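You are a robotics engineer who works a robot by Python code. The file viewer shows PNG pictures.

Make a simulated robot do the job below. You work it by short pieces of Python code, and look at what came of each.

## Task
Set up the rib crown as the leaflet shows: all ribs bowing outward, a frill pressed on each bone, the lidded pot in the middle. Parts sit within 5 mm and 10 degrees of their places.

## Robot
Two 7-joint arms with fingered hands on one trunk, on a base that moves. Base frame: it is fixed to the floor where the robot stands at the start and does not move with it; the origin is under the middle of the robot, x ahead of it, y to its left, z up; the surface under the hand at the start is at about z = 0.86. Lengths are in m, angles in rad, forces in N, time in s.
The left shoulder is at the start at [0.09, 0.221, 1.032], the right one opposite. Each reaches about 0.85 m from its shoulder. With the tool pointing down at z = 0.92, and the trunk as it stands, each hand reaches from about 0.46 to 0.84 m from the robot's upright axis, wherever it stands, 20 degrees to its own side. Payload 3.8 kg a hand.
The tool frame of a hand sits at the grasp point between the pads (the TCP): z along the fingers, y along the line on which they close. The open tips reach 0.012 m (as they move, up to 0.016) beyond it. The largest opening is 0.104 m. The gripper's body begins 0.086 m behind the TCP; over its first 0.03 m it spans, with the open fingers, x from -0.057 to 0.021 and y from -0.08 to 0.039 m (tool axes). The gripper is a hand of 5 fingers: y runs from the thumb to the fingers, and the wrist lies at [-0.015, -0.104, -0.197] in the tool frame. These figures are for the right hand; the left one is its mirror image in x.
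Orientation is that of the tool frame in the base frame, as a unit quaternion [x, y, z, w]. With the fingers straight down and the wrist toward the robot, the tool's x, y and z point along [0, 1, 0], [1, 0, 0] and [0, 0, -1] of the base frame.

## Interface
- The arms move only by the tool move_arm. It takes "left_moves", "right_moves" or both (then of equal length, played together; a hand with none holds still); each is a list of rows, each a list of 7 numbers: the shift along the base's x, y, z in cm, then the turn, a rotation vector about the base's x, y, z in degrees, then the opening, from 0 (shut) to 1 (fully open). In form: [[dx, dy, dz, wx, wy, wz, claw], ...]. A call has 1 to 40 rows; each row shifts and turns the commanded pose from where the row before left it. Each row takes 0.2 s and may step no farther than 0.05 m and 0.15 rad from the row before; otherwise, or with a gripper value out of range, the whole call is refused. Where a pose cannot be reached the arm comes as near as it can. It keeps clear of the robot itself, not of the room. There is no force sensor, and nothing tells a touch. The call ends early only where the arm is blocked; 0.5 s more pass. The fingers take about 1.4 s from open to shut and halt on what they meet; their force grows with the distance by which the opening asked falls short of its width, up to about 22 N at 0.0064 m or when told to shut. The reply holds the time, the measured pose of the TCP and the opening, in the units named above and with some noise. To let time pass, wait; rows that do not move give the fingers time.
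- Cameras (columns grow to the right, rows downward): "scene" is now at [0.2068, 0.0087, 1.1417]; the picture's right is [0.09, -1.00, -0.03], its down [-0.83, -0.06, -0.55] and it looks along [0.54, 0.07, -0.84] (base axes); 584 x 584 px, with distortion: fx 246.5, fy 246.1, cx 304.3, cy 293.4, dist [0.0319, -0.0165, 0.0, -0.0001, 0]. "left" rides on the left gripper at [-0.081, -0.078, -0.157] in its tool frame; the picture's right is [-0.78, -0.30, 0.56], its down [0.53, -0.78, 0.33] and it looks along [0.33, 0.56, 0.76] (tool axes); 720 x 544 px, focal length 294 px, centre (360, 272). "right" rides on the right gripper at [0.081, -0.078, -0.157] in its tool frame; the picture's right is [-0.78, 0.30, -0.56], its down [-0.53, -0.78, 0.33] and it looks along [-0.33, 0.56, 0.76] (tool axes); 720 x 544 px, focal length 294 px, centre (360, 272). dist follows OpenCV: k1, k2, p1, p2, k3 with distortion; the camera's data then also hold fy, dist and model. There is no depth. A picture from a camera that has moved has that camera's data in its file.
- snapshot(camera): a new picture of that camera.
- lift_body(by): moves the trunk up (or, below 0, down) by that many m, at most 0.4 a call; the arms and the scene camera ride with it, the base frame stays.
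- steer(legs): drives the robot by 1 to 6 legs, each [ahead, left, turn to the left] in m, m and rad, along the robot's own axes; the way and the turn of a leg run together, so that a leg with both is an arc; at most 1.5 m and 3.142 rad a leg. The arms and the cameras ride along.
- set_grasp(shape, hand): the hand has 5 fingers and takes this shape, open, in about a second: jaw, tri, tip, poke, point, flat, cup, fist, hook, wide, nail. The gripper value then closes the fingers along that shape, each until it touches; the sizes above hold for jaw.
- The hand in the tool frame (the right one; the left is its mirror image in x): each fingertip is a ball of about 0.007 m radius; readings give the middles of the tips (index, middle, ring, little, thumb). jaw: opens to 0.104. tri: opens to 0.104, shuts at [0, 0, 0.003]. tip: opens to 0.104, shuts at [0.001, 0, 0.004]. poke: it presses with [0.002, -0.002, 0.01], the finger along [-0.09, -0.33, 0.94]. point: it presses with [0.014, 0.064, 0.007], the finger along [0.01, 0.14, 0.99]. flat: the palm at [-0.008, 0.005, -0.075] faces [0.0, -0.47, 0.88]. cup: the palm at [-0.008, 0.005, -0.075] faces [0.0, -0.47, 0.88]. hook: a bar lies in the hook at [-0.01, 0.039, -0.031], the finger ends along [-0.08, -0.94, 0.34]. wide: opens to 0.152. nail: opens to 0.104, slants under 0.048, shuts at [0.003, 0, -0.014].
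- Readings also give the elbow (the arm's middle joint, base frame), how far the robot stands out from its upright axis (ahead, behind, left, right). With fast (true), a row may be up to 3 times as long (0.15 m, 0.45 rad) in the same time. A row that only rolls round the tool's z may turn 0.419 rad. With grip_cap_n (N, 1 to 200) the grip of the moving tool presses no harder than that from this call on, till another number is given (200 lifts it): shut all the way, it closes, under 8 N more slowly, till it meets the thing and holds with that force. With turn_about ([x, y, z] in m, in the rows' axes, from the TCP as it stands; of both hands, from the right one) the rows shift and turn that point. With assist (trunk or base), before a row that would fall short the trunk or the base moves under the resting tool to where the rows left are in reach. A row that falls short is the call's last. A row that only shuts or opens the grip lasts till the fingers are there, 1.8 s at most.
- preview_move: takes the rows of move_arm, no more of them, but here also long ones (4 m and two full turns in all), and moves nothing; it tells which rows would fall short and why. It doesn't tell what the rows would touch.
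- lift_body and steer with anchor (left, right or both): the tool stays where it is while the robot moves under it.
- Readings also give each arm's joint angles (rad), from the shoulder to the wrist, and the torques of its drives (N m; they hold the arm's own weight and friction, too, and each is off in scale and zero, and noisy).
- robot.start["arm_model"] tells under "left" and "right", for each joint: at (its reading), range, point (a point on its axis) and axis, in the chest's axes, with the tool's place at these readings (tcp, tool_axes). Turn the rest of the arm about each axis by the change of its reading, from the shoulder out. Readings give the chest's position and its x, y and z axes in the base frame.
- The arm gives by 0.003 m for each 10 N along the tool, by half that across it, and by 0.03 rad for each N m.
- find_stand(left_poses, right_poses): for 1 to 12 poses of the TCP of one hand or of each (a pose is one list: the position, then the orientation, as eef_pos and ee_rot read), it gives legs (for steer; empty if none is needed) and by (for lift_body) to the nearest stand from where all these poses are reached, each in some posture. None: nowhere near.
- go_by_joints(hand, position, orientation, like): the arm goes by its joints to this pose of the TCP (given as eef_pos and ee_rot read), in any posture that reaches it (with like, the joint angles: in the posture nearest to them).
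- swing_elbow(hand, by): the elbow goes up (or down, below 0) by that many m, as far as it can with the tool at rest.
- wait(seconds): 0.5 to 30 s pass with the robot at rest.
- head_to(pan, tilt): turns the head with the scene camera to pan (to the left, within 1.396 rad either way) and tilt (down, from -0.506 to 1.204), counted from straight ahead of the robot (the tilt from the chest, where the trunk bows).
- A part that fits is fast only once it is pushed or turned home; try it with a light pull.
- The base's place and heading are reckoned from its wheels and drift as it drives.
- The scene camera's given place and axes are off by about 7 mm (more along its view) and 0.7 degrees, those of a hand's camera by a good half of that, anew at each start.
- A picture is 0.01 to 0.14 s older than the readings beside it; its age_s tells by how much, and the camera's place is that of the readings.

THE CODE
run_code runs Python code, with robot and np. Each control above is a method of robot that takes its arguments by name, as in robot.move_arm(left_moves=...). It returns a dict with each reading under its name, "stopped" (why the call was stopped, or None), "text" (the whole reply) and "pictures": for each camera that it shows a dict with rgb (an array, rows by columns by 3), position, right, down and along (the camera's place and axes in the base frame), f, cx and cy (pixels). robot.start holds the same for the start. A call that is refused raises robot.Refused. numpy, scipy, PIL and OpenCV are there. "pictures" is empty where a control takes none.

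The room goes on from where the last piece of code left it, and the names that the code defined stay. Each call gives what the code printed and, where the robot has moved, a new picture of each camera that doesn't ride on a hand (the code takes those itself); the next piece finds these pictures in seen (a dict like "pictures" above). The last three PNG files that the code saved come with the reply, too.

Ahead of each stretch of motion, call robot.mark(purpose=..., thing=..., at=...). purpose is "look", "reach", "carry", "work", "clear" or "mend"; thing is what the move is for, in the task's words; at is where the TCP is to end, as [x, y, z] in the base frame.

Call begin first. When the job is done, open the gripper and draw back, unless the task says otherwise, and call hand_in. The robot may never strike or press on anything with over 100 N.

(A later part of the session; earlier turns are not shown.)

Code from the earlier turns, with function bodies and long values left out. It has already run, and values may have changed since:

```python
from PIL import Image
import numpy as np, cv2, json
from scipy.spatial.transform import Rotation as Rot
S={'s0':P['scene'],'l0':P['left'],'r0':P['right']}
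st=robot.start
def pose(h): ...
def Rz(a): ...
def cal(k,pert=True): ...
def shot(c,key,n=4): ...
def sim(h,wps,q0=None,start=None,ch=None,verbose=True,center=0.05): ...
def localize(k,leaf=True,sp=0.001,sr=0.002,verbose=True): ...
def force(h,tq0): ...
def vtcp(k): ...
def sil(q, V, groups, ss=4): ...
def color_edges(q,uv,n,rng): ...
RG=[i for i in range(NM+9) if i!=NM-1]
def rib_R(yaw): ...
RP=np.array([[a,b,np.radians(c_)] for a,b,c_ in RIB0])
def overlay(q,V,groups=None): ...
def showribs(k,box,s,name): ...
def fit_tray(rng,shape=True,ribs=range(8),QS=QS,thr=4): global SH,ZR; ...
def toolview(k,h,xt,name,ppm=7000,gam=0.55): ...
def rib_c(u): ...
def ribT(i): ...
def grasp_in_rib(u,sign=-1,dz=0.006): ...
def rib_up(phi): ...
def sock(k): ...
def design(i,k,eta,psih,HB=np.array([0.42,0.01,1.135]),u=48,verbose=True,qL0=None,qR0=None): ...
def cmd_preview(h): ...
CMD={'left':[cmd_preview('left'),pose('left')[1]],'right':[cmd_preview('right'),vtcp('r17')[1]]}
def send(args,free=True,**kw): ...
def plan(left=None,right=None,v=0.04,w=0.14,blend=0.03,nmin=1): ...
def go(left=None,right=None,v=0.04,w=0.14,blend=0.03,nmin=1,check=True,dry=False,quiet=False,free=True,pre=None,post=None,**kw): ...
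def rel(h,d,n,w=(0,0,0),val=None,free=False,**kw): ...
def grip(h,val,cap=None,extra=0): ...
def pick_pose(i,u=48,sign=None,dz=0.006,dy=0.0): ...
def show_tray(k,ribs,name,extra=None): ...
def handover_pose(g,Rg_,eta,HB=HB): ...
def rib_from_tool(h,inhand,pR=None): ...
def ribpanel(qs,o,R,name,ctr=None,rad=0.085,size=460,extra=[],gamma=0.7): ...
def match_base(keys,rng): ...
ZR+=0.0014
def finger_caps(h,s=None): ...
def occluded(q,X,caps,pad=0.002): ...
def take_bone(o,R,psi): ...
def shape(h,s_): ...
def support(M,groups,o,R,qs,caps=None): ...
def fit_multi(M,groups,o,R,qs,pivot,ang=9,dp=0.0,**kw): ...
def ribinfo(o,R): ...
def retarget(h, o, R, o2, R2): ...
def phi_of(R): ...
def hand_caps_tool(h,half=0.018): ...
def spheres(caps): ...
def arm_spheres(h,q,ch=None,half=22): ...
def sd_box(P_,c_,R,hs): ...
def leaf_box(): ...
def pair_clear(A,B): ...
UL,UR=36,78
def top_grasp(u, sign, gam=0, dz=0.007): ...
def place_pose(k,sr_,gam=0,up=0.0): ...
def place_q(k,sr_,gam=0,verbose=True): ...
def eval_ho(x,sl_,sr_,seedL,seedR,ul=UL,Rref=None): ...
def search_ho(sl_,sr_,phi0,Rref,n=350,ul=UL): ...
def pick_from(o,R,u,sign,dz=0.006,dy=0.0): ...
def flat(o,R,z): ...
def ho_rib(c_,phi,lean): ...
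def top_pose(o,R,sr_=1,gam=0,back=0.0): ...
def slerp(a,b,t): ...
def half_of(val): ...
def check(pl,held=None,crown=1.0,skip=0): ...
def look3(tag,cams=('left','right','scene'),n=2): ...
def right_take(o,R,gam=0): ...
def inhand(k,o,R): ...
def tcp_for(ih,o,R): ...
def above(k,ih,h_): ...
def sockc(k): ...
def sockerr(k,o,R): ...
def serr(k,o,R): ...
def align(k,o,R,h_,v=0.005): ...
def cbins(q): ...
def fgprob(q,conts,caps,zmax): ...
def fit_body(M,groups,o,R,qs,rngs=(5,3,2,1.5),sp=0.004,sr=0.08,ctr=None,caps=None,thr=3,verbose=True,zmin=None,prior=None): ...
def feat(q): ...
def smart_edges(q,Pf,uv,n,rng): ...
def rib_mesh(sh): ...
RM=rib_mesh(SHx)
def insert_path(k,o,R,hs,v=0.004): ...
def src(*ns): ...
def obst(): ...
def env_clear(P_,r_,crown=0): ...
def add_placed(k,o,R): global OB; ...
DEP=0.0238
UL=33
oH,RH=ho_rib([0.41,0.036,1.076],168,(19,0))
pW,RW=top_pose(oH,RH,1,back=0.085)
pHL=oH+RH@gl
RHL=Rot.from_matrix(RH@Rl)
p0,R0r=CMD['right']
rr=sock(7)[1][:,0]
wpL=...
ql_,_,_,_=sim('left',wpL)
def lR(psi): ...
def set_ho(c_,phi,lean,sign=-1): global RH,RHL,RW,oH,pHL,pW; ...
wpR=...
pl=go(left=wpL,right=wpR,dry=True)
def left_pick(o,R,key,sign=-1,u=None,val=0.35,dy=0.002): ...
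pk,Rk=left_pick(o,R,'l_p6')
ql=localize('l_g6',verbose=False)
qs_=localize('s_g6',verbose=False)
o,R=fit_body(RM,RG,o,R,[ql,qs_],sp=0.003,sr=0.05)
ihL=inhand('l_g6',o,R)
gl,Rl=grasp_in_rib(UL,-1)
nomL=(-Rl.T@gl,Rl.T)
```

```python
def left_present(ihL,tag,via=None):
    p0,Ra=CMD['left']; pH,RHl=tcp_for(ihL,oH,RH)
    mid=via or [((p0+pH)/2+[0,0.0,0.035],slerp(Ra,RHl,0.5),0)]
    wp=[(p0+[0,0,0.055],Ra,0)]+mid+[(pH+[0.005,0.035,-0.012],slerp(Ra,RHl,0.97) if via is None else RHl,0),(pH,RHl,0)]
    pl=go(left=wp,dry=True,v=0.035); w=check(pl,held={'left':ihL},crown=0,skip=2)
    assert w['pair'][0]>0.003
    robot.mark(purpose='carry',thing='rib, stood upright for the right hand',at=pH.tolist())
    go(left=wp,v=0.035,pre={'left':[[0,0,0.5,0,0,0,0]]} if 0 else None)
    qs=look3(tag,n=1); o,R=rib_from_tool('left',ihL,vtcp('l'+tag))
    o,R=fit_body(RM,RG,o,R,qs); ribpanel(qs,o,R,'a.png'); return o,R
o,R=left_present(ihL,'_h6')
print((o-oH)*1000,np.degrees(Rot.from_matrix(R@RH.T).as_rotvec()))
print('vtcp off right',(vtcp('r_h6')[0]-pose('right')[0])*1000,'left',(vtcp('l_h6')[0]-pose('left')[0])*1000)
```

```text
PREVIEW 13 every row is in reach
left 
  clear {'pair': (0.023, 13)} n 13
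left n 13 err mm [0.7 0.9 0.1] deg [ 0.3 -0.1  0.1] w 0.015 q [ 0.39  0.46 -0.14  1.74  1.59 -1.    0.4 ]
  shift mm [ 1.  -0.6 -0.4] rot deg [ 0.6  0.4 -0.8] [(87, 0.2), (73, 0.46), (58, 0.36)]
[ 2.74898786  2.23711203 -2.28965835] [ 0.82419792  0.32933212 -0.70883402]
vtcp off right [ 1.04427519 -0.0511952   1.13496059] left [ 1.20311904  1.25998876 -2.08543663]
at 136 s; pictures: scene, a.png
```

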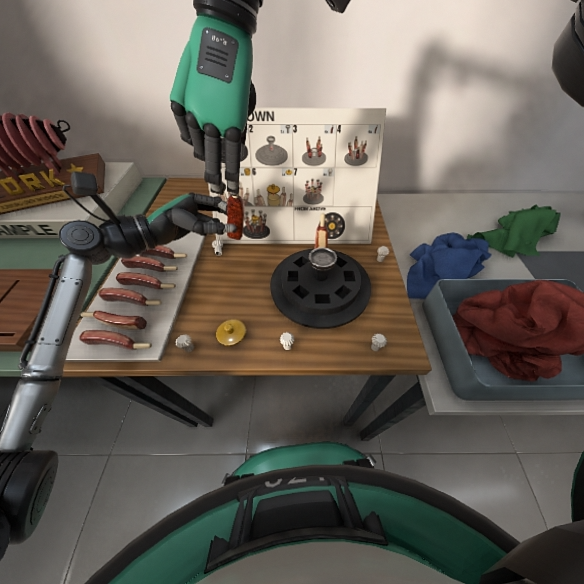

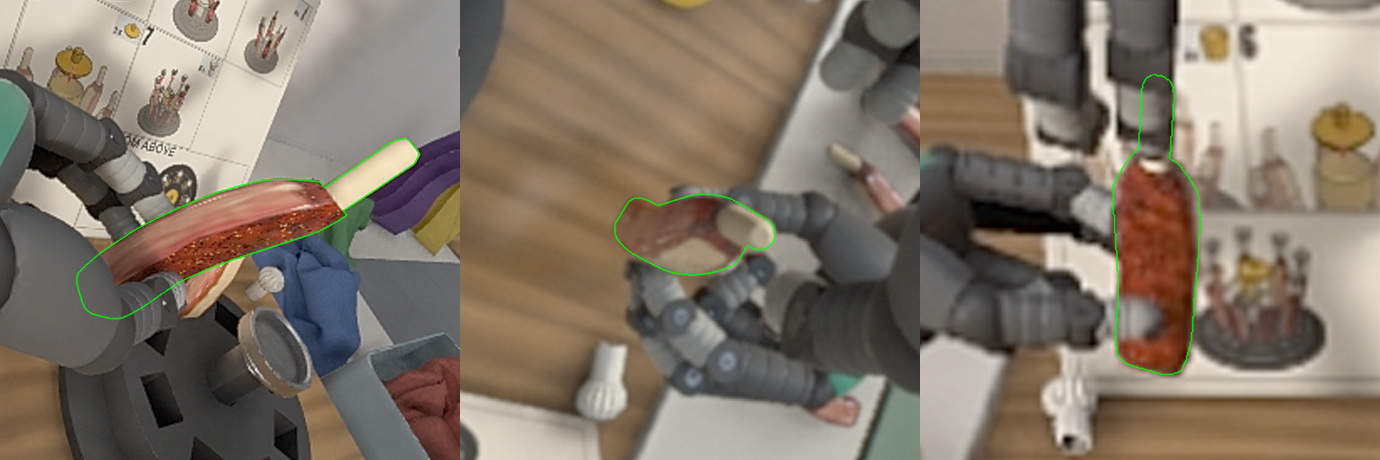

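```python
def voff(k): return vtcp(k)[0]-np.array(S[k]['st'][S[k]['cam']+'_eef_pos'])
gr,Rt_=top_grasp(UR,1); nomR=(-Rt_.T@gr,Rt_.T)
def ihinfo(ih,nom=nomR): print('  inhand-nominal mm',((ih[0]+ih[1]@[0.012,0,0.078]-nom[0]-nom[1]@[0.012,0,0.078])*1000).round(1),'deg',np.degrees(Rot.from_matrix(ih[1]@nom[1].T).as_rotvec()).round(1))
def handover(o,R,key,tag):
    off=voff(key); pT,RT=top_pose(o-off,R,1)
    robot.mark(purpose='reach',thing='rib, taken over by the right hand',at=pT.tolist())
    right_take(o-off,R); grip('right',0,cap=200)
    assert 0.006<st['right_grip_width']<0.024
    p0,Ra=CMD['left']; z=Ra.as_matrix()[:,2]
    robot.mark(purpose='clear',thing='rib (left hand lets go)',at=(p0-z*0.045).tolist())
    grip('left',0.45)
    go(left=[(p0-z*0.045,Ra,0.45)],v=0.025,quiet=True)
    qs=look3(tag,n=1); o,R=fit_body(RM,RG,o,R,qs,sp=0.004,sr=0.08); ribpanel(qs,o,R,'a.png')
    ih=inhand('r'+tag,o,R); ihinfo(ih); print('  w',st['right_grip_width']); return o,R,ih
o,R,ih=handover(o,R,'r_h6','_i6')
```

```text
right n 8 err mm [-0.5  0.1 -0.6] deg [-0.3  0.   0.3] w 0.0482 q [ 1.96  0.09 -1.81  1.02 -0.76  1.5   1.02]
right grip 0 w 0.0117 tips [[0.0078, 0.0104, 0.0039], [-0.0088, 0.0122, 0.0045], [-0.0005, -0.0157, 0.0027]] None
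left grip 0.45 w 0.0467 tips [[-0.0082, 0.0299, 0.0037], [0.0094, 0.0301, 0.0045], [0.0, -0.0312, 0.0032]] None
  shift mm [-0.1  1.2 -1.3] rot deg [-1.3 -1.9 -0.8] [(50, 0.33), (60, 0.32), (37, 0.36)]
  inhand-nominal mm [-1.2 -1.2  1. ] deg [2.3 0.6 0.3]
  w 0.0101
at 142 s; pictures: scene, a.png
```

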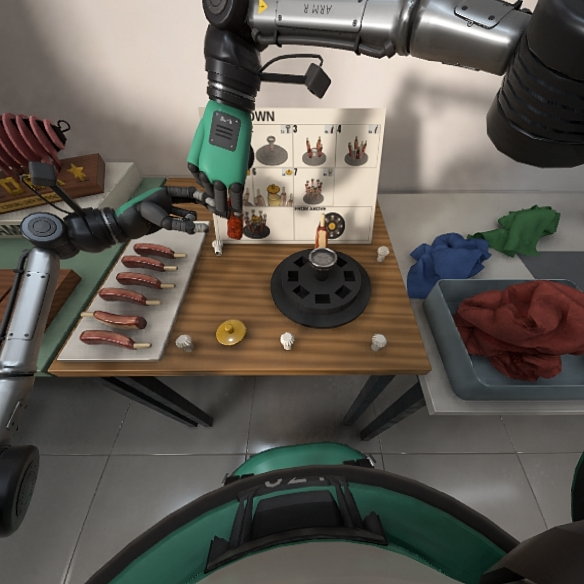

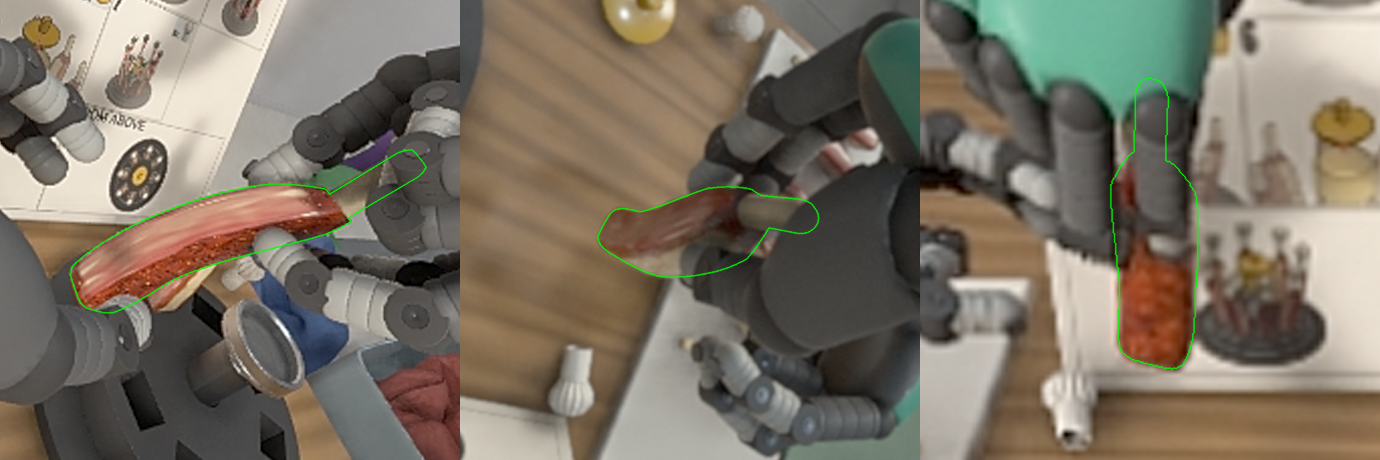

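```python
PSI={0:37.2,1:-277.8,2:-232.8,3:-187.8,4:-142.8,5:-97.8,6:-52.8,7:-7.8}
def carry_wps(k,ih,psi0=-192,hi=0.095):
    p0,Ra=CMD['right']; p1,R1=above(k,ih,hi); p2,R2=above(k,ih,0.012); d=PSI[k]-psi0
    ex=(Rz(d)*Ra).inv()*R1
    Rm=lambda t:Rz(d*t)*Ra*Rot.from_rotvec(ex.as_rotvec()*t)
    z=max(p0[2],p1[2]); wp=[]
    for t in (0.33,0.66): p=p0+(p1-p0)*t; p[2]=z+0.008; wp.append((p,Rm(t),0))
    return wp+[(p1,R1,0),(p2,R2,0)]
def left_to_rib(i,u=None,val=0.36):
    p0,Ra=CMD['left']; pk,Rk=pick_pose(i,u or UL,dy=0.002); top=pk+[0,0,0.05]
    return [(p0+(top-p0)*0.45+[0,0.02,0.045],slerp(Ra,Rk,0.45),val),(pk+[-0.003,0,0.085],Rk,val),(top,Rk,val)]
def carry(k,ih,wpL=None,tag=None,psi0=-192,wpR=None):
    wpR=wpR or carry_wps(k,ih,psi0)
    # the last 5 cm down go slowly
    pe=wpR[-1]; wp1=wpR[:-1]+[(pe[0]+[0,0,0.045],pe[1],0)]
    pl=go(right=wp1,left=wpL,dry=True,v=0.035); w=check(pl,held={'right':ih},crown=0)
    robot.mark(purpose='carry',thing='rib to its socket',at=pe[0].tolist())
    go(right=wp1,left=wpL,v=0.035,blend=0.02,post={'right':[[0,0,-1.5,0,0,0,0],[0,0,-1.3,0,0,0,0],[0,0,-1.0,0,0,0,0],[0,0,-0.7,0,0,0,0]]},quiet=True)
    return look_sock(k,ih,tag)
def look_sock(k,ih,tag,cams=('right','scene')):
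    qs=look3(tag,cams=cams,n=1); o,R=rib_from_tool('right',ih,vtcp('r'+tag)); print('prior'); sockerr(k,o,R)
    o,R=fit_body(RM,RG,o,R,qs,sp=0.0015,sr=0.03,zmin=0.896); sockerr(k,o,R); ribpanel(qs,o,R,'a.png',extra=[sockc(k)]); ihinfo(inhand('r'+tag,o,R)); return o,R
pl=go(right=carry_wps(5,ih),left=left_to_rib(5),dry=True,v=0.035); check(pl,held={'right':ih},crown=0); sim('right',carry_wps(5,ih))
```

```text
PREVIEW 16 every row is in reach
left 
  clear {'l:table': (0.055, 16), 'r:table': (0.03, 16), 'r:parts': (0.019, 15), 'pair': (0.044, 1)} n 16
right n 14 worst 0.0 minmargin 0.18 q [ 2.08  0.64 -2.05  1.75 -1.42  1.61 -0.47] elbow [ 0.15 -0.41  1.29]
at 142 s; pictures: scene
```

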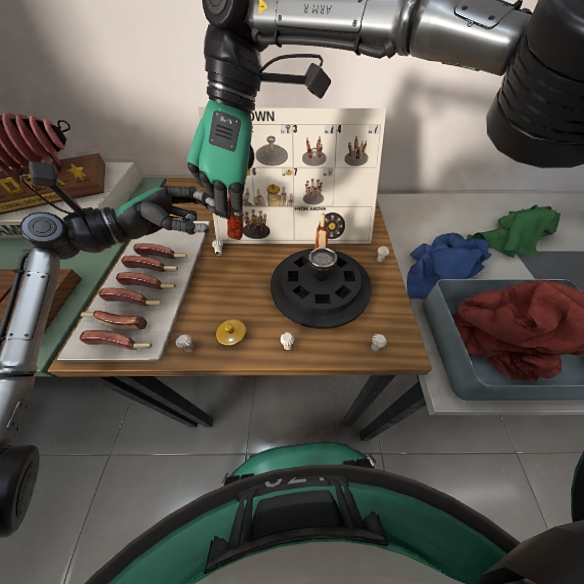

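```python
o,R=carry(5,ih,left_to_rib(5),'_a5')
shot('left','l_p5',2); ql=cal('l_p5'); qs_=cal('s_a5')
oN,RN=fit_body(RM,RG,*ribT(5),[ql,qs_],sp=0.003,sr=0.03); ribpanel([ql,qs_],oN,RN,'b.png');
```

```text
PREVIEW 15 every row is in reach
left 
  clear {'l:table': (0.055, 15), 'r:parts': (0.021, 15), 'pair': (0.044, 1)} n 15
prior
  in socket frame mm (r,t,u) [-1.5 -0.7 12.7] rot deg [-0.2  0.2 -0.1]
  shift mm [ 0.6  0.4 -0.2] rot deg [-0.6  0.3  0.5] [(71, 0.19), (66, 0.21)]
  in socket frame mm (r,t,u) [-1.3 -0.5 12.4] rot deg [-0.3 -0.4  0.4]
  inhand-nominal mm [-0.6 -1.6  1.3] deg [ 1.7  0.3 -0.1]
  shift mm [-1.5  0.7  1. ] rot deg [0.3 0.3 0.1] [(95, 0.26), (71, 0.27)]
at 146 s; pictures: scene, a.png, b.png
```

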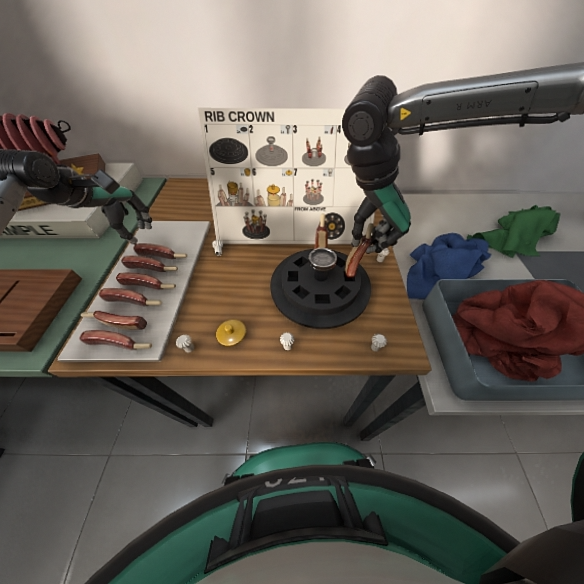

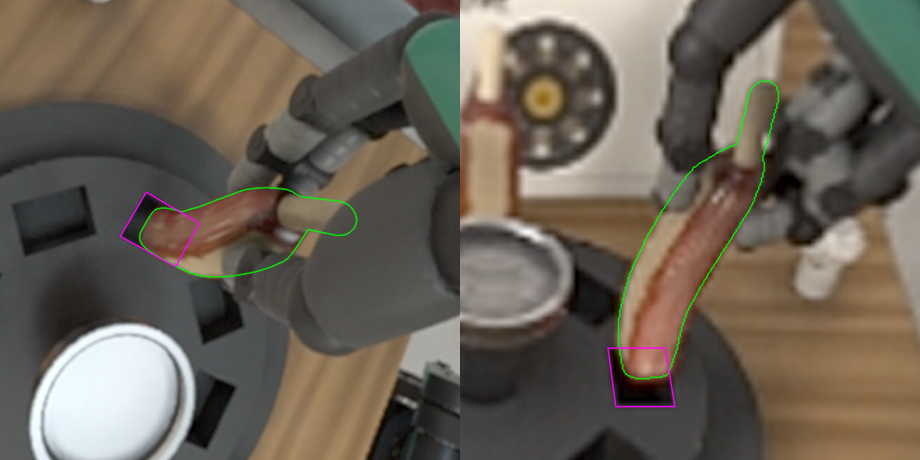

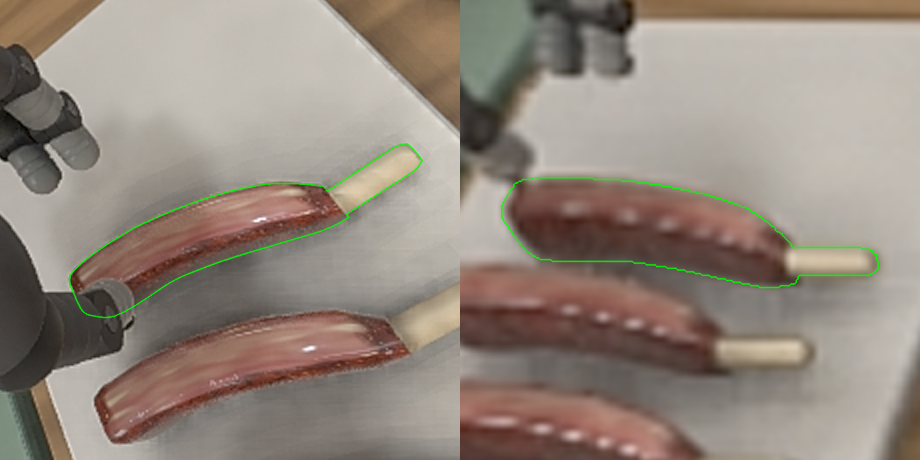

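```python
def thumb_gap(pk,Rk,val,ribs):
    half=0.052*val+0.0075; M=Rk.as_matrix(); out=[]
    for nm,tips in (('thumb',[[0,-half,0.003]]),('fingers',[[-0.009,half,0.004],[0.009,half,0.004]])):
        sg=np.sign(tips[0][1]); P_=np.vstack([np.array(t)+np.array([[0,-sg*0.001,0.005],[0,0,0],[0,sg*0.003,-0.006],[0,sg*0.007,-0.012]]) for t in tips])@M.T+pk
        P_=np.vstack([P_+[0,0,h_] for h_ in (0,0.005,0.01,0.015)])
        out.append((nm,[round((np.linalg.norm(P_[:,None]-(RM.reshape(-1,3)@RR.T+oo)[None],axis=2).min()-0.0075)*1000,1) for oo,RR in ribs]))
    print('  gaps mm',out)
def seat_and_pick(k,o,R,nxt=None,key=None,sign=-1,u=None,val=0.34,dy=0.003,tag='_x'):
    so,Rs_=sock(k); wp=[(*retarget('right',o,R,so+[0,0,h_],Rs_),0) for h_ in (0.005,-DEP-0.0012)]; wl=None
    if nxt is not None:
        pk,Rk=pick_from(*flat(*nxt,ZR),u or UL,sign,dy=dy); pk=pk-voff(key); wl=[(pk+[0,0,0.028],Rk,val),(pk,Rk,val)]
    robot.mark(purpose='carry',thing='rib into its socket (left hand goes down round the next rib)',at=wp[-1][0].tolist())
    t0=np.array(st['right_joint torques'])
    go(right=wp,left=wl,v={'right':0.0065,'left':0.011},w=0.05,blend=0.004,check=False,free=['left'])
    F_=force('right',t0); print('  force',F_.round(1))
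    qs=look3(tag,cams=('right','scene'),n=1); o2,R2=rib_from_tool('right',ih,vtcp('r'+tag)); sockerr(k,o2,R2)
    ribpanel(qs,o2,R2,'a.png',extra=[sockc(k)]); return o2,R2
pk,Rk=pick_from(*flat(oN,RN,ZR),UL,-1,dy=0.003); thumb_gap(pk,Rk,0.34,[flat(oN,RN,ZR),ribT(4)])
ih=inhand('r_a5',o,R)
o,R=seat_and_pick(5,o,R,(oN,RN),'l_p5',tag='_s5')
```

```text
gaps mm [('thumb', [np.float64(3.7), np.float64(-1.3)]), ('fingers', [np.float64(10.0), np.float64(52.4)])]
left n 8 err mm [0.7 1.  1.2] deg [-0.2  0.3 -0.2] w 0.035 q [ 0.82  0.74 -0.54  1.33  0.9  -1.11  0.01]
right n 8 err mm [0.2 1.2 1.7] deg [-0.2 -0.1  0.3] w 0.0097 q [ 1.99  0.65 -2.05  1.76 -1.5   1.57 -0.44]
  force [-0.7  0.3  2.5]
  in socket frame mm (r,t,u) [  0.8   0.6 -24.9] rot deg [ 0.2 -0.4  0.4]
at 148 s; pictures: scene, a.png
```

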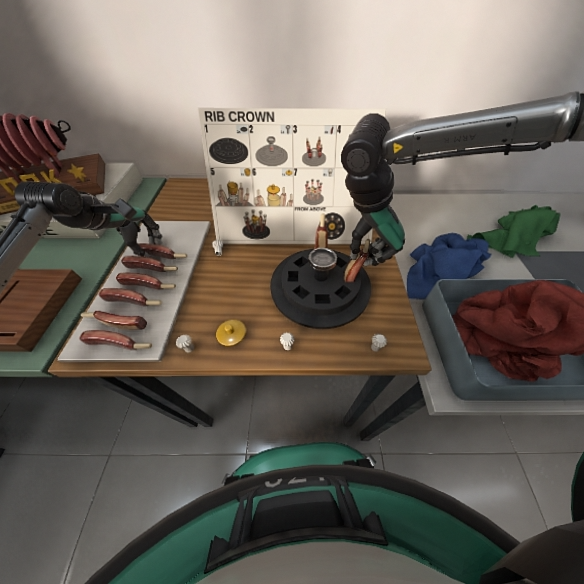

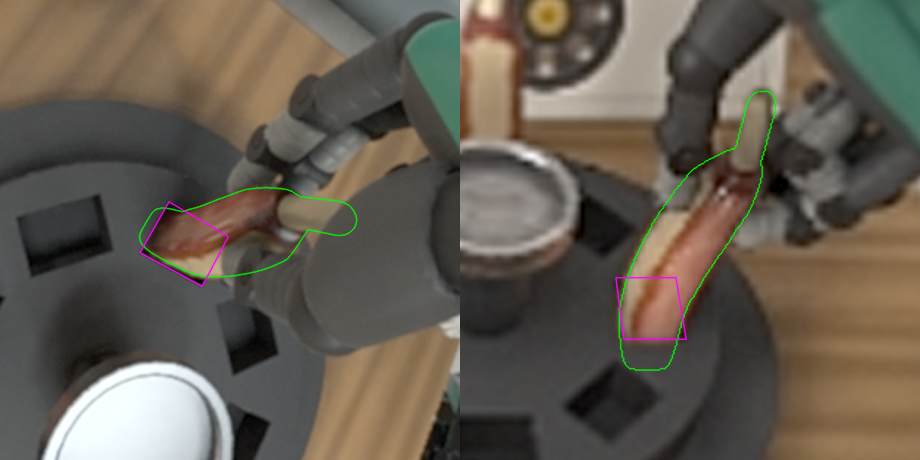

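```python
def release_and_grip(k,nxt,tag,left=True):
    robot.mark(purpose='clear',thing='rib in its socket (left hand grips the next rib)',at=CMD['right'][0].tolist())
    a={'right_moves':[[0,0,0,0,0,0,0.46]]}
    if left: a['left_moves']=[[0,0,0,0,0,0,0.0]]
    send(a,free=False,grip_cap_n=200); print('  w',st['left_grip_width'],st['right_grip_width'],st['t'])
    ql,qr,qs_=look3(tag,n=1); so,Rs_=sock(k)
    o,R=fit_body(RM,RG,so+[0,0,-DEP],Rs_,[qr,qs_],sp=0.002,sr=0.08,zmin=0.896); sockerr(k,o,R); im=ribpanel([qr,qs_],o,R,None,extra=[sockc(k)],size=350)
    add_placed(k,o,R); ihL=None
    if left:
        oo,RR=fit_body(RM,RG,*nxt,[ql,qs_],sp=0.003,sr=0.05); im=np.hstack([im,ribpanel([ql,qs_],oo,RR,None,size=350)]); ihL=inhand('l'+tag,oo,RR)
    Image.fromarray(im).save('a.png'); return ihL
ihL=release_and_grip(5,(oN,RN),'_r5'); ihinfo(ihL,nomL)
o4,R4=fit_body(RM,RG,*ribT(4),[cal('l_r5'),cal('s_r5')],sp=0.003,sr=0.03)
```

```text
w 0.0138 0.0468 149.9
  shift mm [-0.7  0.2 -0.6] rot deg [-0.6  0.  -2.8] [(70, 0.36), (62, 0.23)]
  in socket frame mm (r,t,u) [  0.6  -0.1 -24.5] rot deg [ 0.1 -0.6 -2.8]
  shift mm [ 2.7  0.4 -0.7] rot deg [ 1.   3.3 -1.1] [(82, 0.25), (69, 0.4)]
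  inhand-nominal mm [ 0.4 -2.4 -0.5] deg [3.7 0.7 0.9]
  shift mm [ 0.4  1.2 -0.7] rot deg [ 0.5 -0.4  0.6] [(107, 0.42), (90, 0.27)]
at 150 s; pictures: scene, a.png
```

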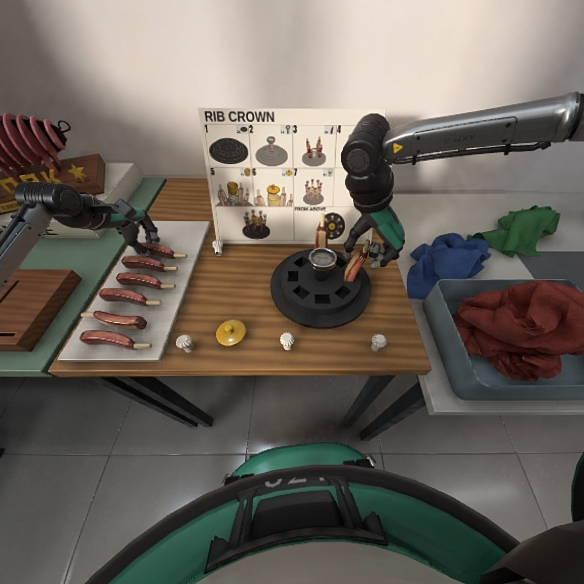

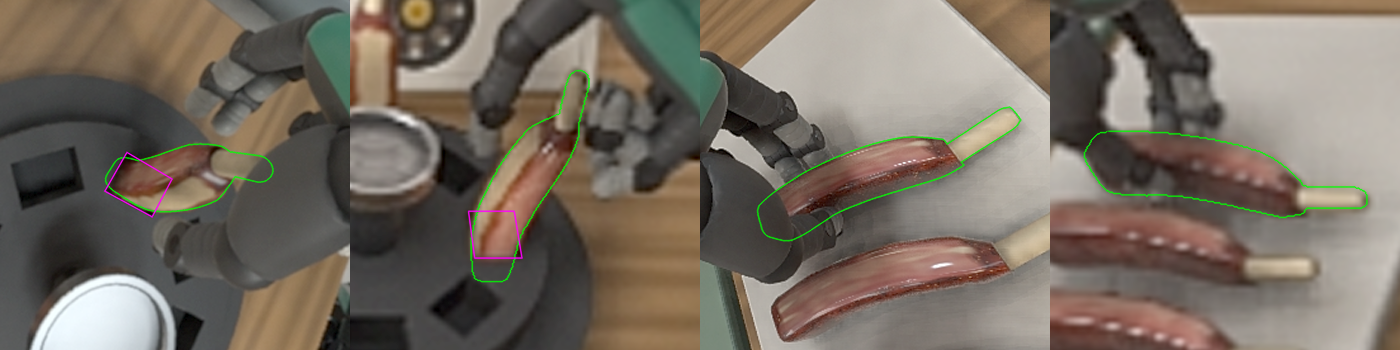

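```python
def back_wps(k,psi1=-192):
    p0,Ra=CMD['right']; rr=sock(k)[1][:,0]; p1=p0+[0,0,0.085]+rr*0.004; d=psi1-PSI[k]; ex=(Rz(d)*Ra).inv()*RW
    Rm=lambda t:Rz(d*t)*Ra*Rot.from_rotvec(ex.as_rotvec()*t)
    wp=[(p1,Ra,0.46)]
    for t,z in ((0.2,1.085),(0.6,1.125)): p=p1+(pW-p1)*t; p[2]=z; wp.append((p,Rm(t),0.5))
    return wp+[(pW,RW,0.5)]
def present_wps(ihL,via=None):
    p0,Ra=CMD['left']; pH,RHl=tcp_for(ihL,oH,RH)
    mid=via or [((p0+pH)/2+[0,0.015,0.035],slerp(Ra,RHl,0.5),0)]
    return [(p0+[0,0,0.055],Ra,0)]+mid+[(pH+[0.005,0.04,-0.014],slerp(Ra,RHl,0.97) if via is None else RHl,0),(pH,RHl,0)]
def meet(k,ihL,tag,via=None,psi1=-192,dry=False):
    wl=present_wps(ihL,via); wr=back_wps(k,psi1)
    pl=go(left=wl,right=wr,dry=True,v=0.037); w=check(pl,held={'left':ihL},crown=0,skip=2)
    if dry: return
    assert w['pair'][0]>0.008 and w.get('r:parts',(1,))[0]>0.002 and w.get('l:leaflet',(1,))[0]>0.02
    robot.mark(purpose='carry',thing='next rib, stood upright for the right hand',at=wl[-1][0].tolist())
    go(left=wl,right=wr,v=0.037,quiet=True)
    qs=look3(tag,n=1); o,R=rib_from_tool('left',ihL,vtcp('l'+tag))
    o,R=fit_body(RM,RG,o,R,qs); ribpanel(qs,o,R,'b.png'); print('  w',st['left_grip_width'],'off',((o-oH)*1000).round(1),np.degrees(Rot.from_matrix(R@RH.T).as_rotvec()).round(1)); return o,R
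o,R=meet(5,ihL,'_h5')
```

```text
PREVIEW 16 every row is in reach
left 
  clear {'r:parts': (0.026, 3), 'pair': (0.023, 16)} n 16
  shift mm [-1.  -0.6  0.1] rot deg [ 0.9 -1.4 -0. ] [(84, 0.2), (72, 0.57), (66, 0.36)]
  w 0.0134 off [ 2.9  1.2 -1.6] [ 1.  -1.4 -0.2]
at 154 s; pictures: scene, b.png
```

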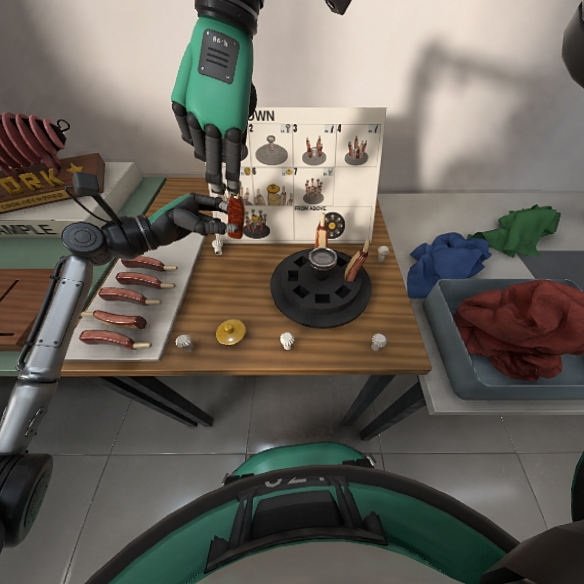

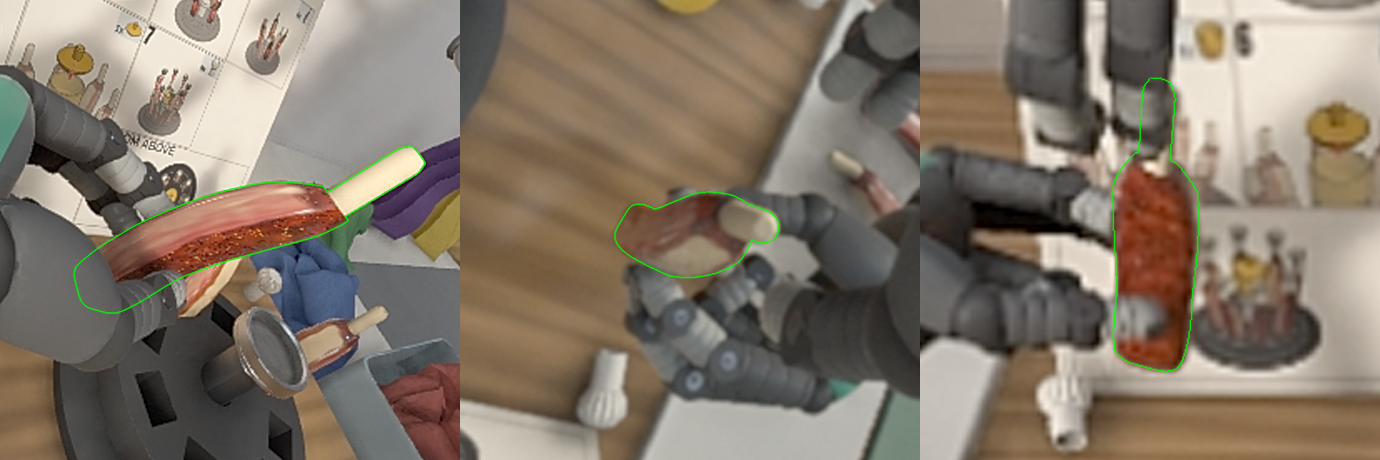

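```python
o,R=handover(o,R,'r_h5','_i5')[:2]; ih=inhand('r_i5',o,R)
RP[4]=[o4[0],o4[1],np.arctan2(R4[1,2],R4[0,2])]
for k in (1,3):
    pl=go(right=carry_wps(k,ih),left=left_to_rib(4),dry=True,v=0.035); check(pl,held={'right':ih},crown=0); sim('right',carry_wps(k,ih)+[(*above(k,ih,-0.025),0)])
for u in (30,33,36):
    pk,Rk=pick_pose(4,u,dy=0.002); thumb_gap(pk,Rk,0.35,[ribT(4),ribT(3)])
```

```text
right n 8 err mm [ 0.1 -1.1 -0.8] deg [-0.2  0.   0.3] w 0.0484 q [ 2.02  0.11 -1.88  1.08 -0.71  1.44  1.  ]
right grip 0 w 0.0085 tips [[0.0089, 0.0102, 0.0055], [-0.0093, 0.0109, 0.0038], [0.0, -0.0173, 0.0028]] None
left grip 0.45 w 0.0471 tips [[-0.0092, 0.0305, 0.004], [0.0093, 0.0311, 0.0043], [-0.0006, -0.0329, 0.0029]] None
  shift mm [-0.1  0.8  0.2] rot deg [-0.7 -1.   1.9] [(57, 0.28), (63, 0.3), (39, 0.19)]
  inhand-nominal mm [-0.7 -1.4 -0.9] deg [ 0.7 -0.3 -1.9]
  w 0.0084
PREVIEW 15 every row is in reach
left 
  clear {'l:table': (0.055, 15), 'r:table': (0.03, 15), 'r:parts': (0.019, 14), 'pair': (0.039, 1)} n 15
right n 14 worst 0.0 minmargin 0.36 q [ 1.98  0.33 -2.08  1.47 -1.06  0.94  2.64] elbow [ 0.19 -0.33  1.27]
PREVIEW 12 every row is in reach
left 
  clear {'l:table': (0.055, 12), 'r:table': (0.03, 12), 'r:parts': (0.019, 10), 'pair': (0.046, 1)} n 12
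right n 8 worst 0.0 minmargin 0.48 q [ 1.93  0.55 -1.96  1.79 -1.08  1.38  1.24] elbow [ 0.17 -0.39  1.26]
  gaps mm [('thumb', [np.float64(5.2), np.float64(6.3)]), ('fingers', [np.float64(9.4), np.float64(61.7)])]
  gaps mm [('thumb', [np.float64(5.2), np.float64(6.2)]), ('fingers', [np.float64(9.5), np.float64(61.5)])]
  gaps mm [('thumb', [np.float64(5.3), np.float64(6.0)]), ('fingers', [np.float64(9.5), np.float64(61.0)])]
at 160 s; pictures: scene, a.png
```

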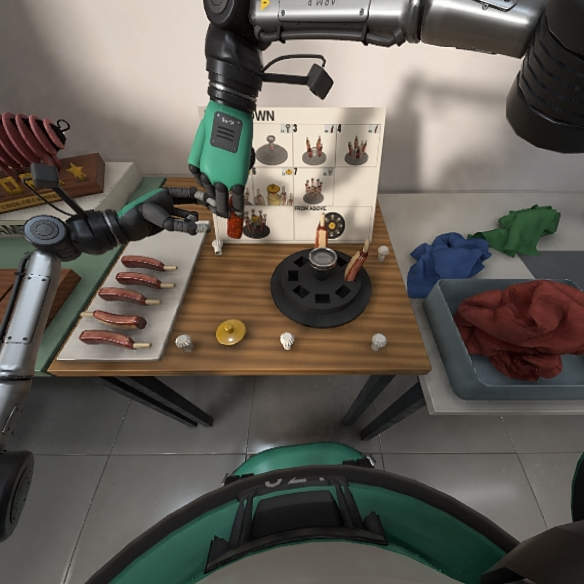

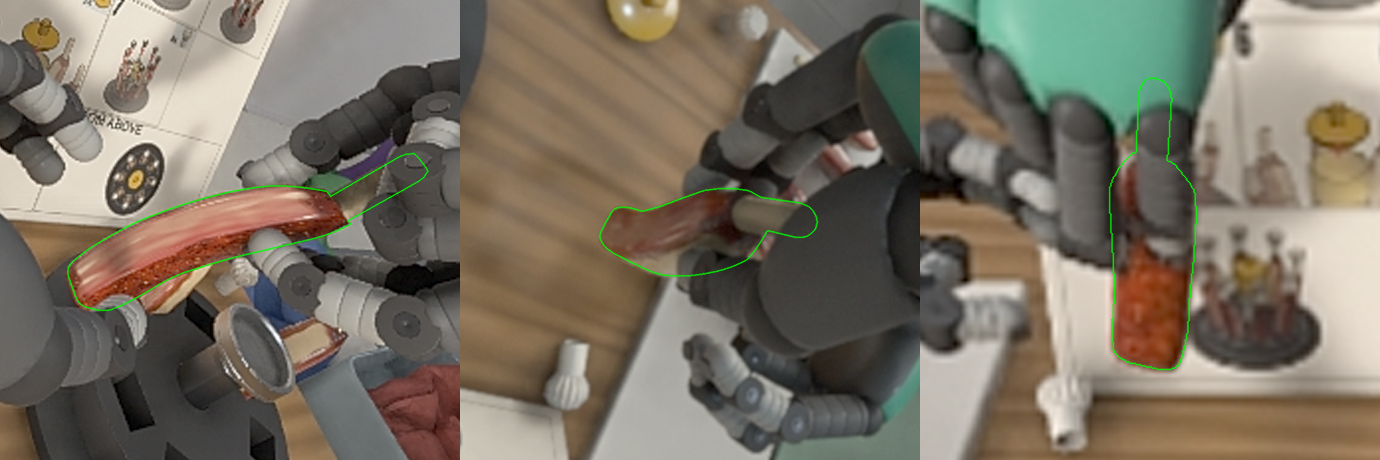

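```python
def look_next(i,tag,skey):
    shot('left','l'+tag,2); ql=cal('l'+tag); qs_=cal(skey)
    oN,RN=fit_body(RM,RG,*ribT(i),[ql,qs_],sp=0.003,sr=0.03); im=ribpanel([ql,qs_],oN,RN,None,size=350); RP[i]=[oN[0],oN[1],np.arctan2(RN[1,2],RN[0,2])]
    if i>0:
        o_,R_=fit_body(RM,RG,*ribT(i-1),[ql,qs_],sp=0.003,sr=0.03); RP[i-1]=[o_[0],o_[1],np.arctan2(R_[1,2],R_[0,2])]
    Image.fromarray(im).save('b.png'); return oN,RN
o,R=carry(1,ih,left_to_rib(4),'_a1',wpR=carry_wps(1,ih,hi=0.08))
oN,RN=look_next(4,'_p4','s_a1')
pk,Rk=pick_pose(4,UL,dy=0.002); thumb_gap(pk,Rk,0.35,[ribT(4),ribT(3)])
```

```text
PREVIEW 13 every row is in reach
left 
  clear {'l:table': (0.055, 13), 'r:parts': (0.021, 13), 'pair': (0.041, 1)} n 13
prior
  in socket frame mm (r,t,u) [-0.8 -0.6 11.9] rot deg [-0.1  0.1 -0.1]
  shift mm [-0.9 -0.7  0.8] rot deg [ 0.3 -1.2 -1.8] [(70, 0.24), (70, 0.2)]
  in socket frame mm (r,t,u) [-1.1 -0.8 12.6] rot deg [-1.2 -0.3 -1.9]
  inhand-nominal mm [ 0.2 -2.5 -1.3] deg [ 0.3 -0.7  0.2]
  shift mm [-1.3 -0.3  1.2] rot deg [-1.2  2.1 -0.9] [(96, 0.31), (83, 0.2)]
  shift mm [-0.6  0.2  0.6] rot deg [-0.2 -0.3 -0. ] [(117, 0.23), (91, 0.21)]
  gaps mm [('thumb', [np.float64(5.2), np.float64(6.1)]), ('fingers', [np.float64(9.5), np.float64(61.2)])]
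at 164 s; pictures: scene, a.png, b.png
```

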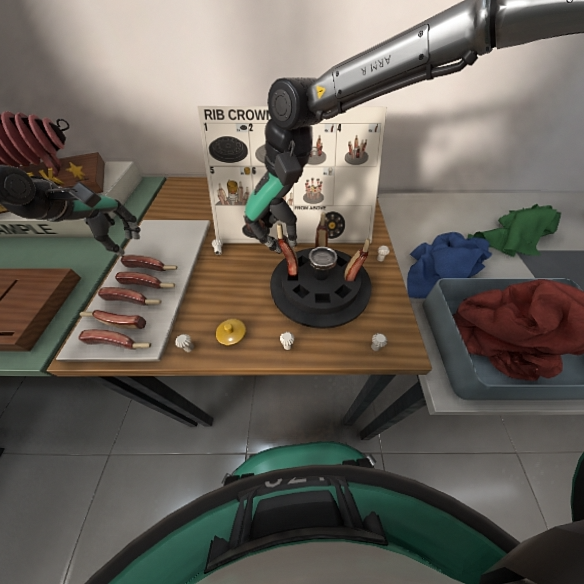

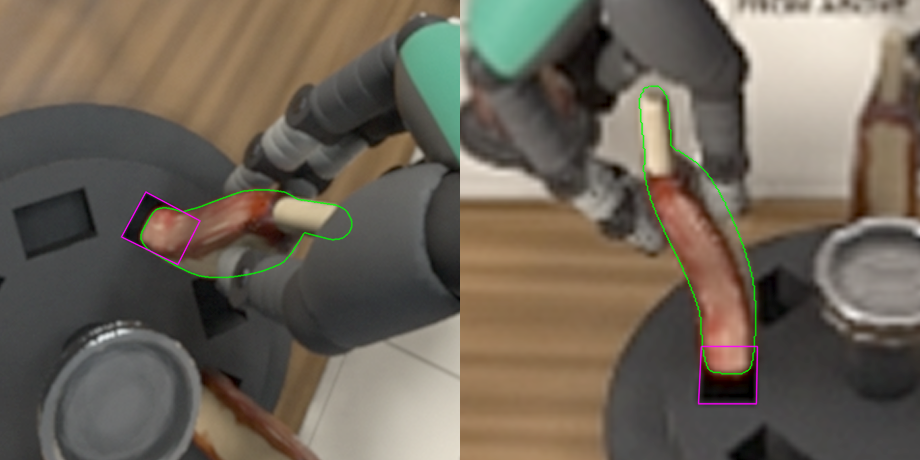

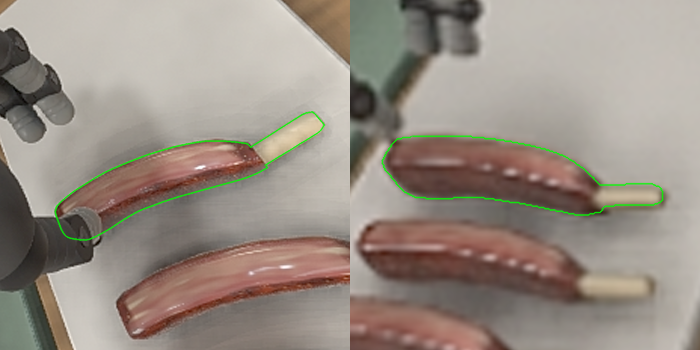

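```python
ih=inhand('r_a1',o,R)
o,R=seat_and_pick(1,o,R,(oN,RN),'l_p4',val=0.35,dy=0.002,tag='_s1')
e,_=serr(1,o,R)
if e[2]<-22.5:
    ihL=release_and_grip(1,(oN,RN),'_r1'); ihinfo(ihL,nomL)
```

```text
left n 8 err mm [-1.1 -0.4 -1.1] deg [0.  0.  0.2] w 0.0358 q [ 0.66  0.88 -0.46  1.54  0.94 -1.11  0.08]
right n 8 err mm [-0.9  0.5  2.5] deg [0.2 0.  0. ] w 0.0085 q [ 2.09  0.24 -2.25  1.44 -0.81  0.88  2.49]
  force [ 0.3 -1.   1.1]
  in socket frame mm (r,t,u) [  0.3   0.4 -23.4] rot deg [ 0.1 -0.3  0. ]
  w 0.0145 0.0472 167.9
  shift mm [-0.8 -0.3  0.1] rot deg [ 0.5 -0.3  0.9] [(75, 0.18), (64, 0.15)]
  in socket frame mm (r,t,u) [  0.2   0.3 -23.8] rot deg [-0.3 -0.5  0.9]
  shift mm [ 2.8  0.2 -0.5] rot deg [ 0.7  1.9 -1.9] [(90, 0.28), (66, 0.27)]
  inhand-nominal mm [-0.2 -0.6 -1.7] deg [ 3.8 -1.5  2.1]
at 168 s; pictures: scene, a.png
```

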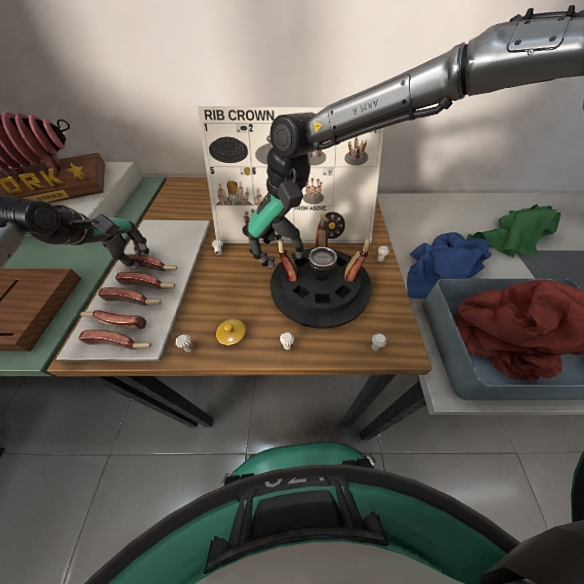

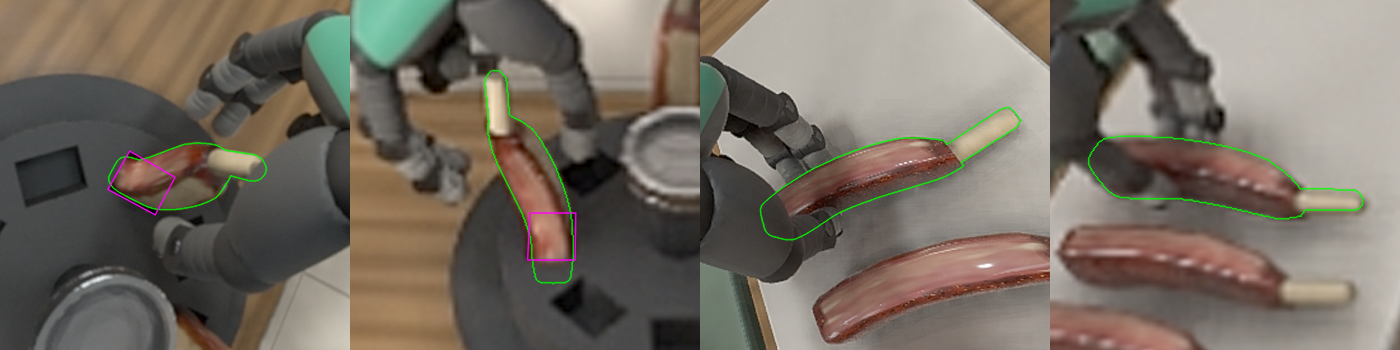

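```python
o,R=meet(1,ihL,'_h4')
```

```text
PREVIEW 15 every row is in reach
left 
  clear {'r:parts': (0.026, 3), 'pair': (0.023, 15)} n 15
  shift mm [-1.2 -1.2 -0.2] rot deg [ 1.8 -1.5 -0.1] [(79, 0.19), (74, 0.33), (63, 0.34)]
  w 0.0138 off [ 1.9  2.6 -1.4] [ 1.9 -1.6 -0.1]
at 171 s; pictures: scene, b.png
```

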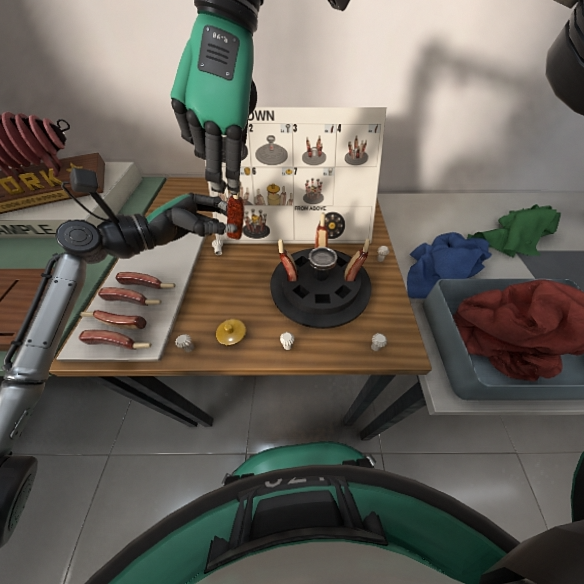

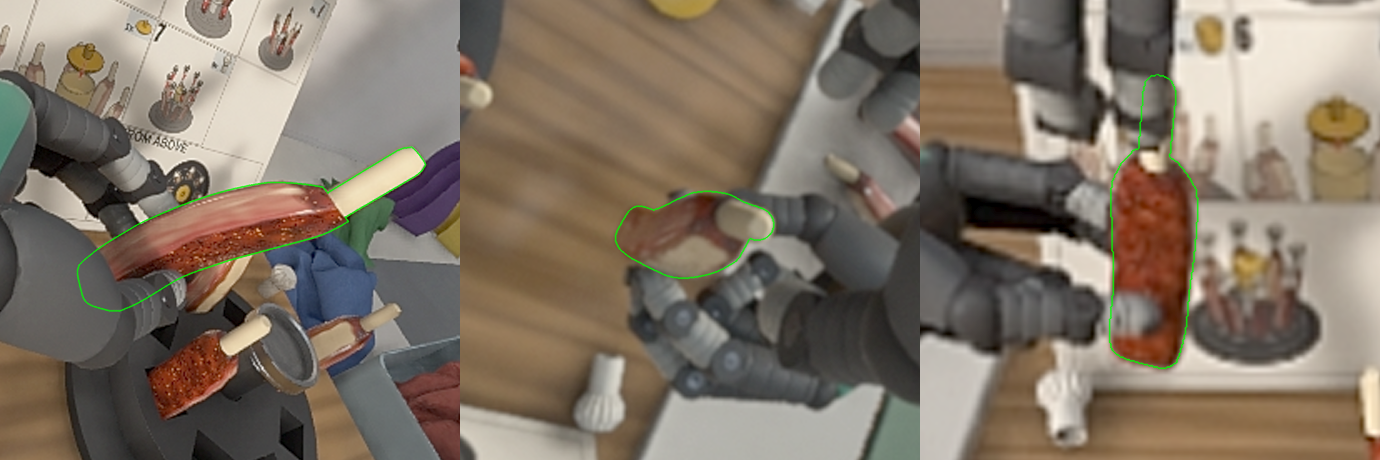

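```python
o,R,ih=handover(o,R,'r_h4','_i4')
def carry_wps(k,ih,psi0=-192,hi=0.095,bow=(0,0,0)):
    p0,Ra=CMD['right']; p1,R1=above(k,ih,hi); p2,R2=above(k,ih,0.012); d=PSI[k]-psi0
    ex=(Rz(d)*Ra).inv()*R1
    Rm=lambda t:Rz(d*t)*Ra*Rot.from_rotvec(ex.as_rotvec()*t)
    z=max(p0[2],p1[2]); wp=[]
    for t in (0.33,0.66): p=p0+(p1-p0)*t; p[2]=z+0.008; wp.append((p+np.array(bow),Rm(t),0))
    return wp+[(p1,R1,0),(p2,R2,0)]
wr=carry_wps(3,ih,hi=0.085,bow=(-0.035,0.012,-0.005))
pl=go(right=wr,left=left_to_rib(3),dry=True,v=0.035); check(pl,held={'right':ih},crown=0);
pk,Rk=pick_pose(3,UL,dy=0.003); thumb_gap(pk,Rk,0.34,[ribT(3),ribT(2)])
for u in (24,28,40): pk,Rk=pick_pose(3,u,dy=0.003); thumb_gap(pk,Rk,0.34,[ribT(3),ribT(2)])
```

```text
right n 8 err mm [1.1 0.5 0.1] deg [ 0.  -0.1 -0.3] w 0.0484 q [ 1.96  0.14 -1.79  1.1  -0.79  1.45  1.03]
right grip 0 w 0.0132 tips [[0.0086, 0.0102, 0.0037], [-0.0085, 0.0096, 0.0048], [-0.0001, -0.0195, 0.004]] None
left grip 0.45 w 0.046 tips [[-0.0084, 0.0303, 0.0037], [0.0096, 0.0308, 0.0045], [0.0, -0.0321, 0.0025]] None
  shift mm [ 1.8  0.  -1.1] rot deg [0.8 1.6 3.7] [(49, 0.23), (64, 0.39), (34, 0.17)]
  inhand-nominal mm [ 0.6 -2.4  1.4] deg [-2.6 -1.4 -3. ]
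  w 0.0105
PREVIEW 12 every row is in reach
left 
  clear {'l:table': (0.055, 12), 'r:table': (0.03, 12), 'r:parts': (0.019, 10), 'pair': (0.043, 1)} n 12
  gaps mm [('thumb', [np.float64(3.7), np.float64(1.5)]), ('fingers', [np.float64(10.0), np.float64(55.0)])]
  gaps mm [('thumb', [np.float64(3.5), np.float64(0.4)]), ('fingers', [np.float64(9.5), np.float64(53.9)])]
  gaps mm [('thumb', [np.float64(3.6), np.float64(1.0)]), ('fingers', [np.float64(9.7), np.float64(54.3)])]
  gaps mm [('thumb', [np.float64(3.9), np.float64(1.6)]), ('fingers', [np.float64(9.9), np.float64(55.7)])]
at 178 s; pictures: scene, a.png
```

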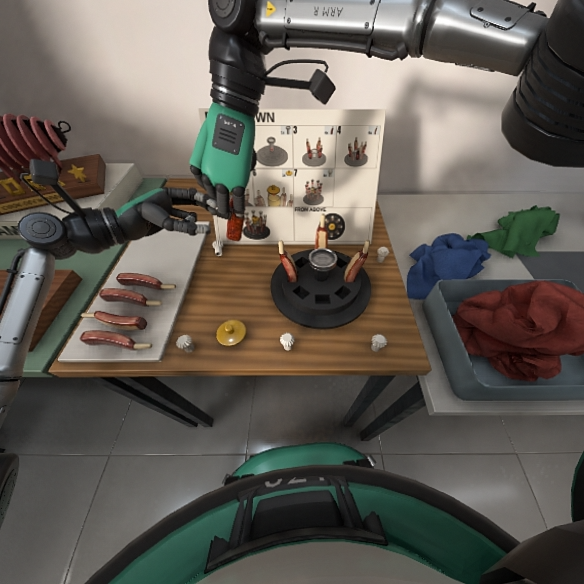

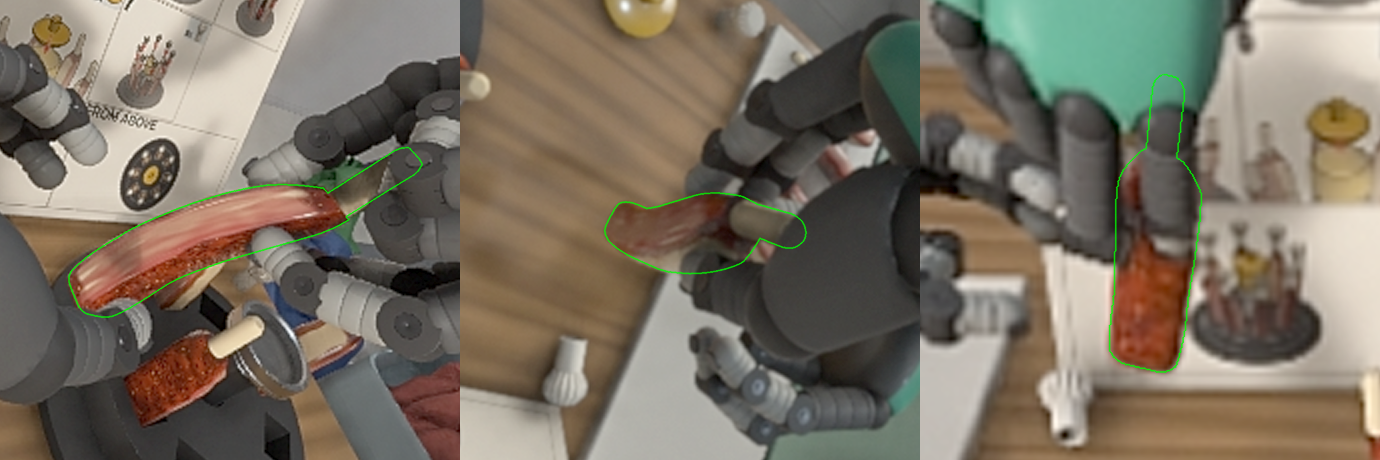

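```python
o,R=carry(3,ih,left_to_rib(3,val=0.35),'_a3',wpR=wr)
oN,RN=look_next(3,'_p3','s_a3')
pk,Rk=pick_pose(3,UL,dy=0.0035); thumb_gap(pk,Rk,0.335,[ribT(3),ribT(2)])
```

```text
PREVIEW 12 every row is in reach
left 
  clear {'l:table': (0.055, 12), 'r:parts': (0.021, 12), 'pair': (0.042, 1)} n 12
prior
  in socket frame mm (r,t,u) [ 0.9  0.  11.8] rot deg [-0.1 -0.  -0.1]
  shift mm [ 0.2  1.1 -0.3] rot deg [ 2.1 -1.2 -3.8] [(68, 0.31), (19, 0.54)]
  in socket frame mm (r,t,u) [-0.3 -2.9 11.7] rot deg [-2.3  0.9 -3.9]
  inhand-nominal mm [-0.2 -2.   1.7] deg [-1.7 -2.1  1.4]
  shift mm [-0.2  0.8  0.7] rot deg [ 0.8 -0.1  0.2] [(89, 0.24), (87, 0.32)]
  shift mm [-0.4  1.   0.2] rot deg [ 0.1 -3.6 -0.3] [(124, 0.36), (98, 0.27)]
  gaps mm [('thumb', [np.float64(3.0), np.float64(2.2)]), ('fingers', [np.float64(10.2), np.float64(55.2)])]
at 181 s; pictures: scene, a.png, b.png
```

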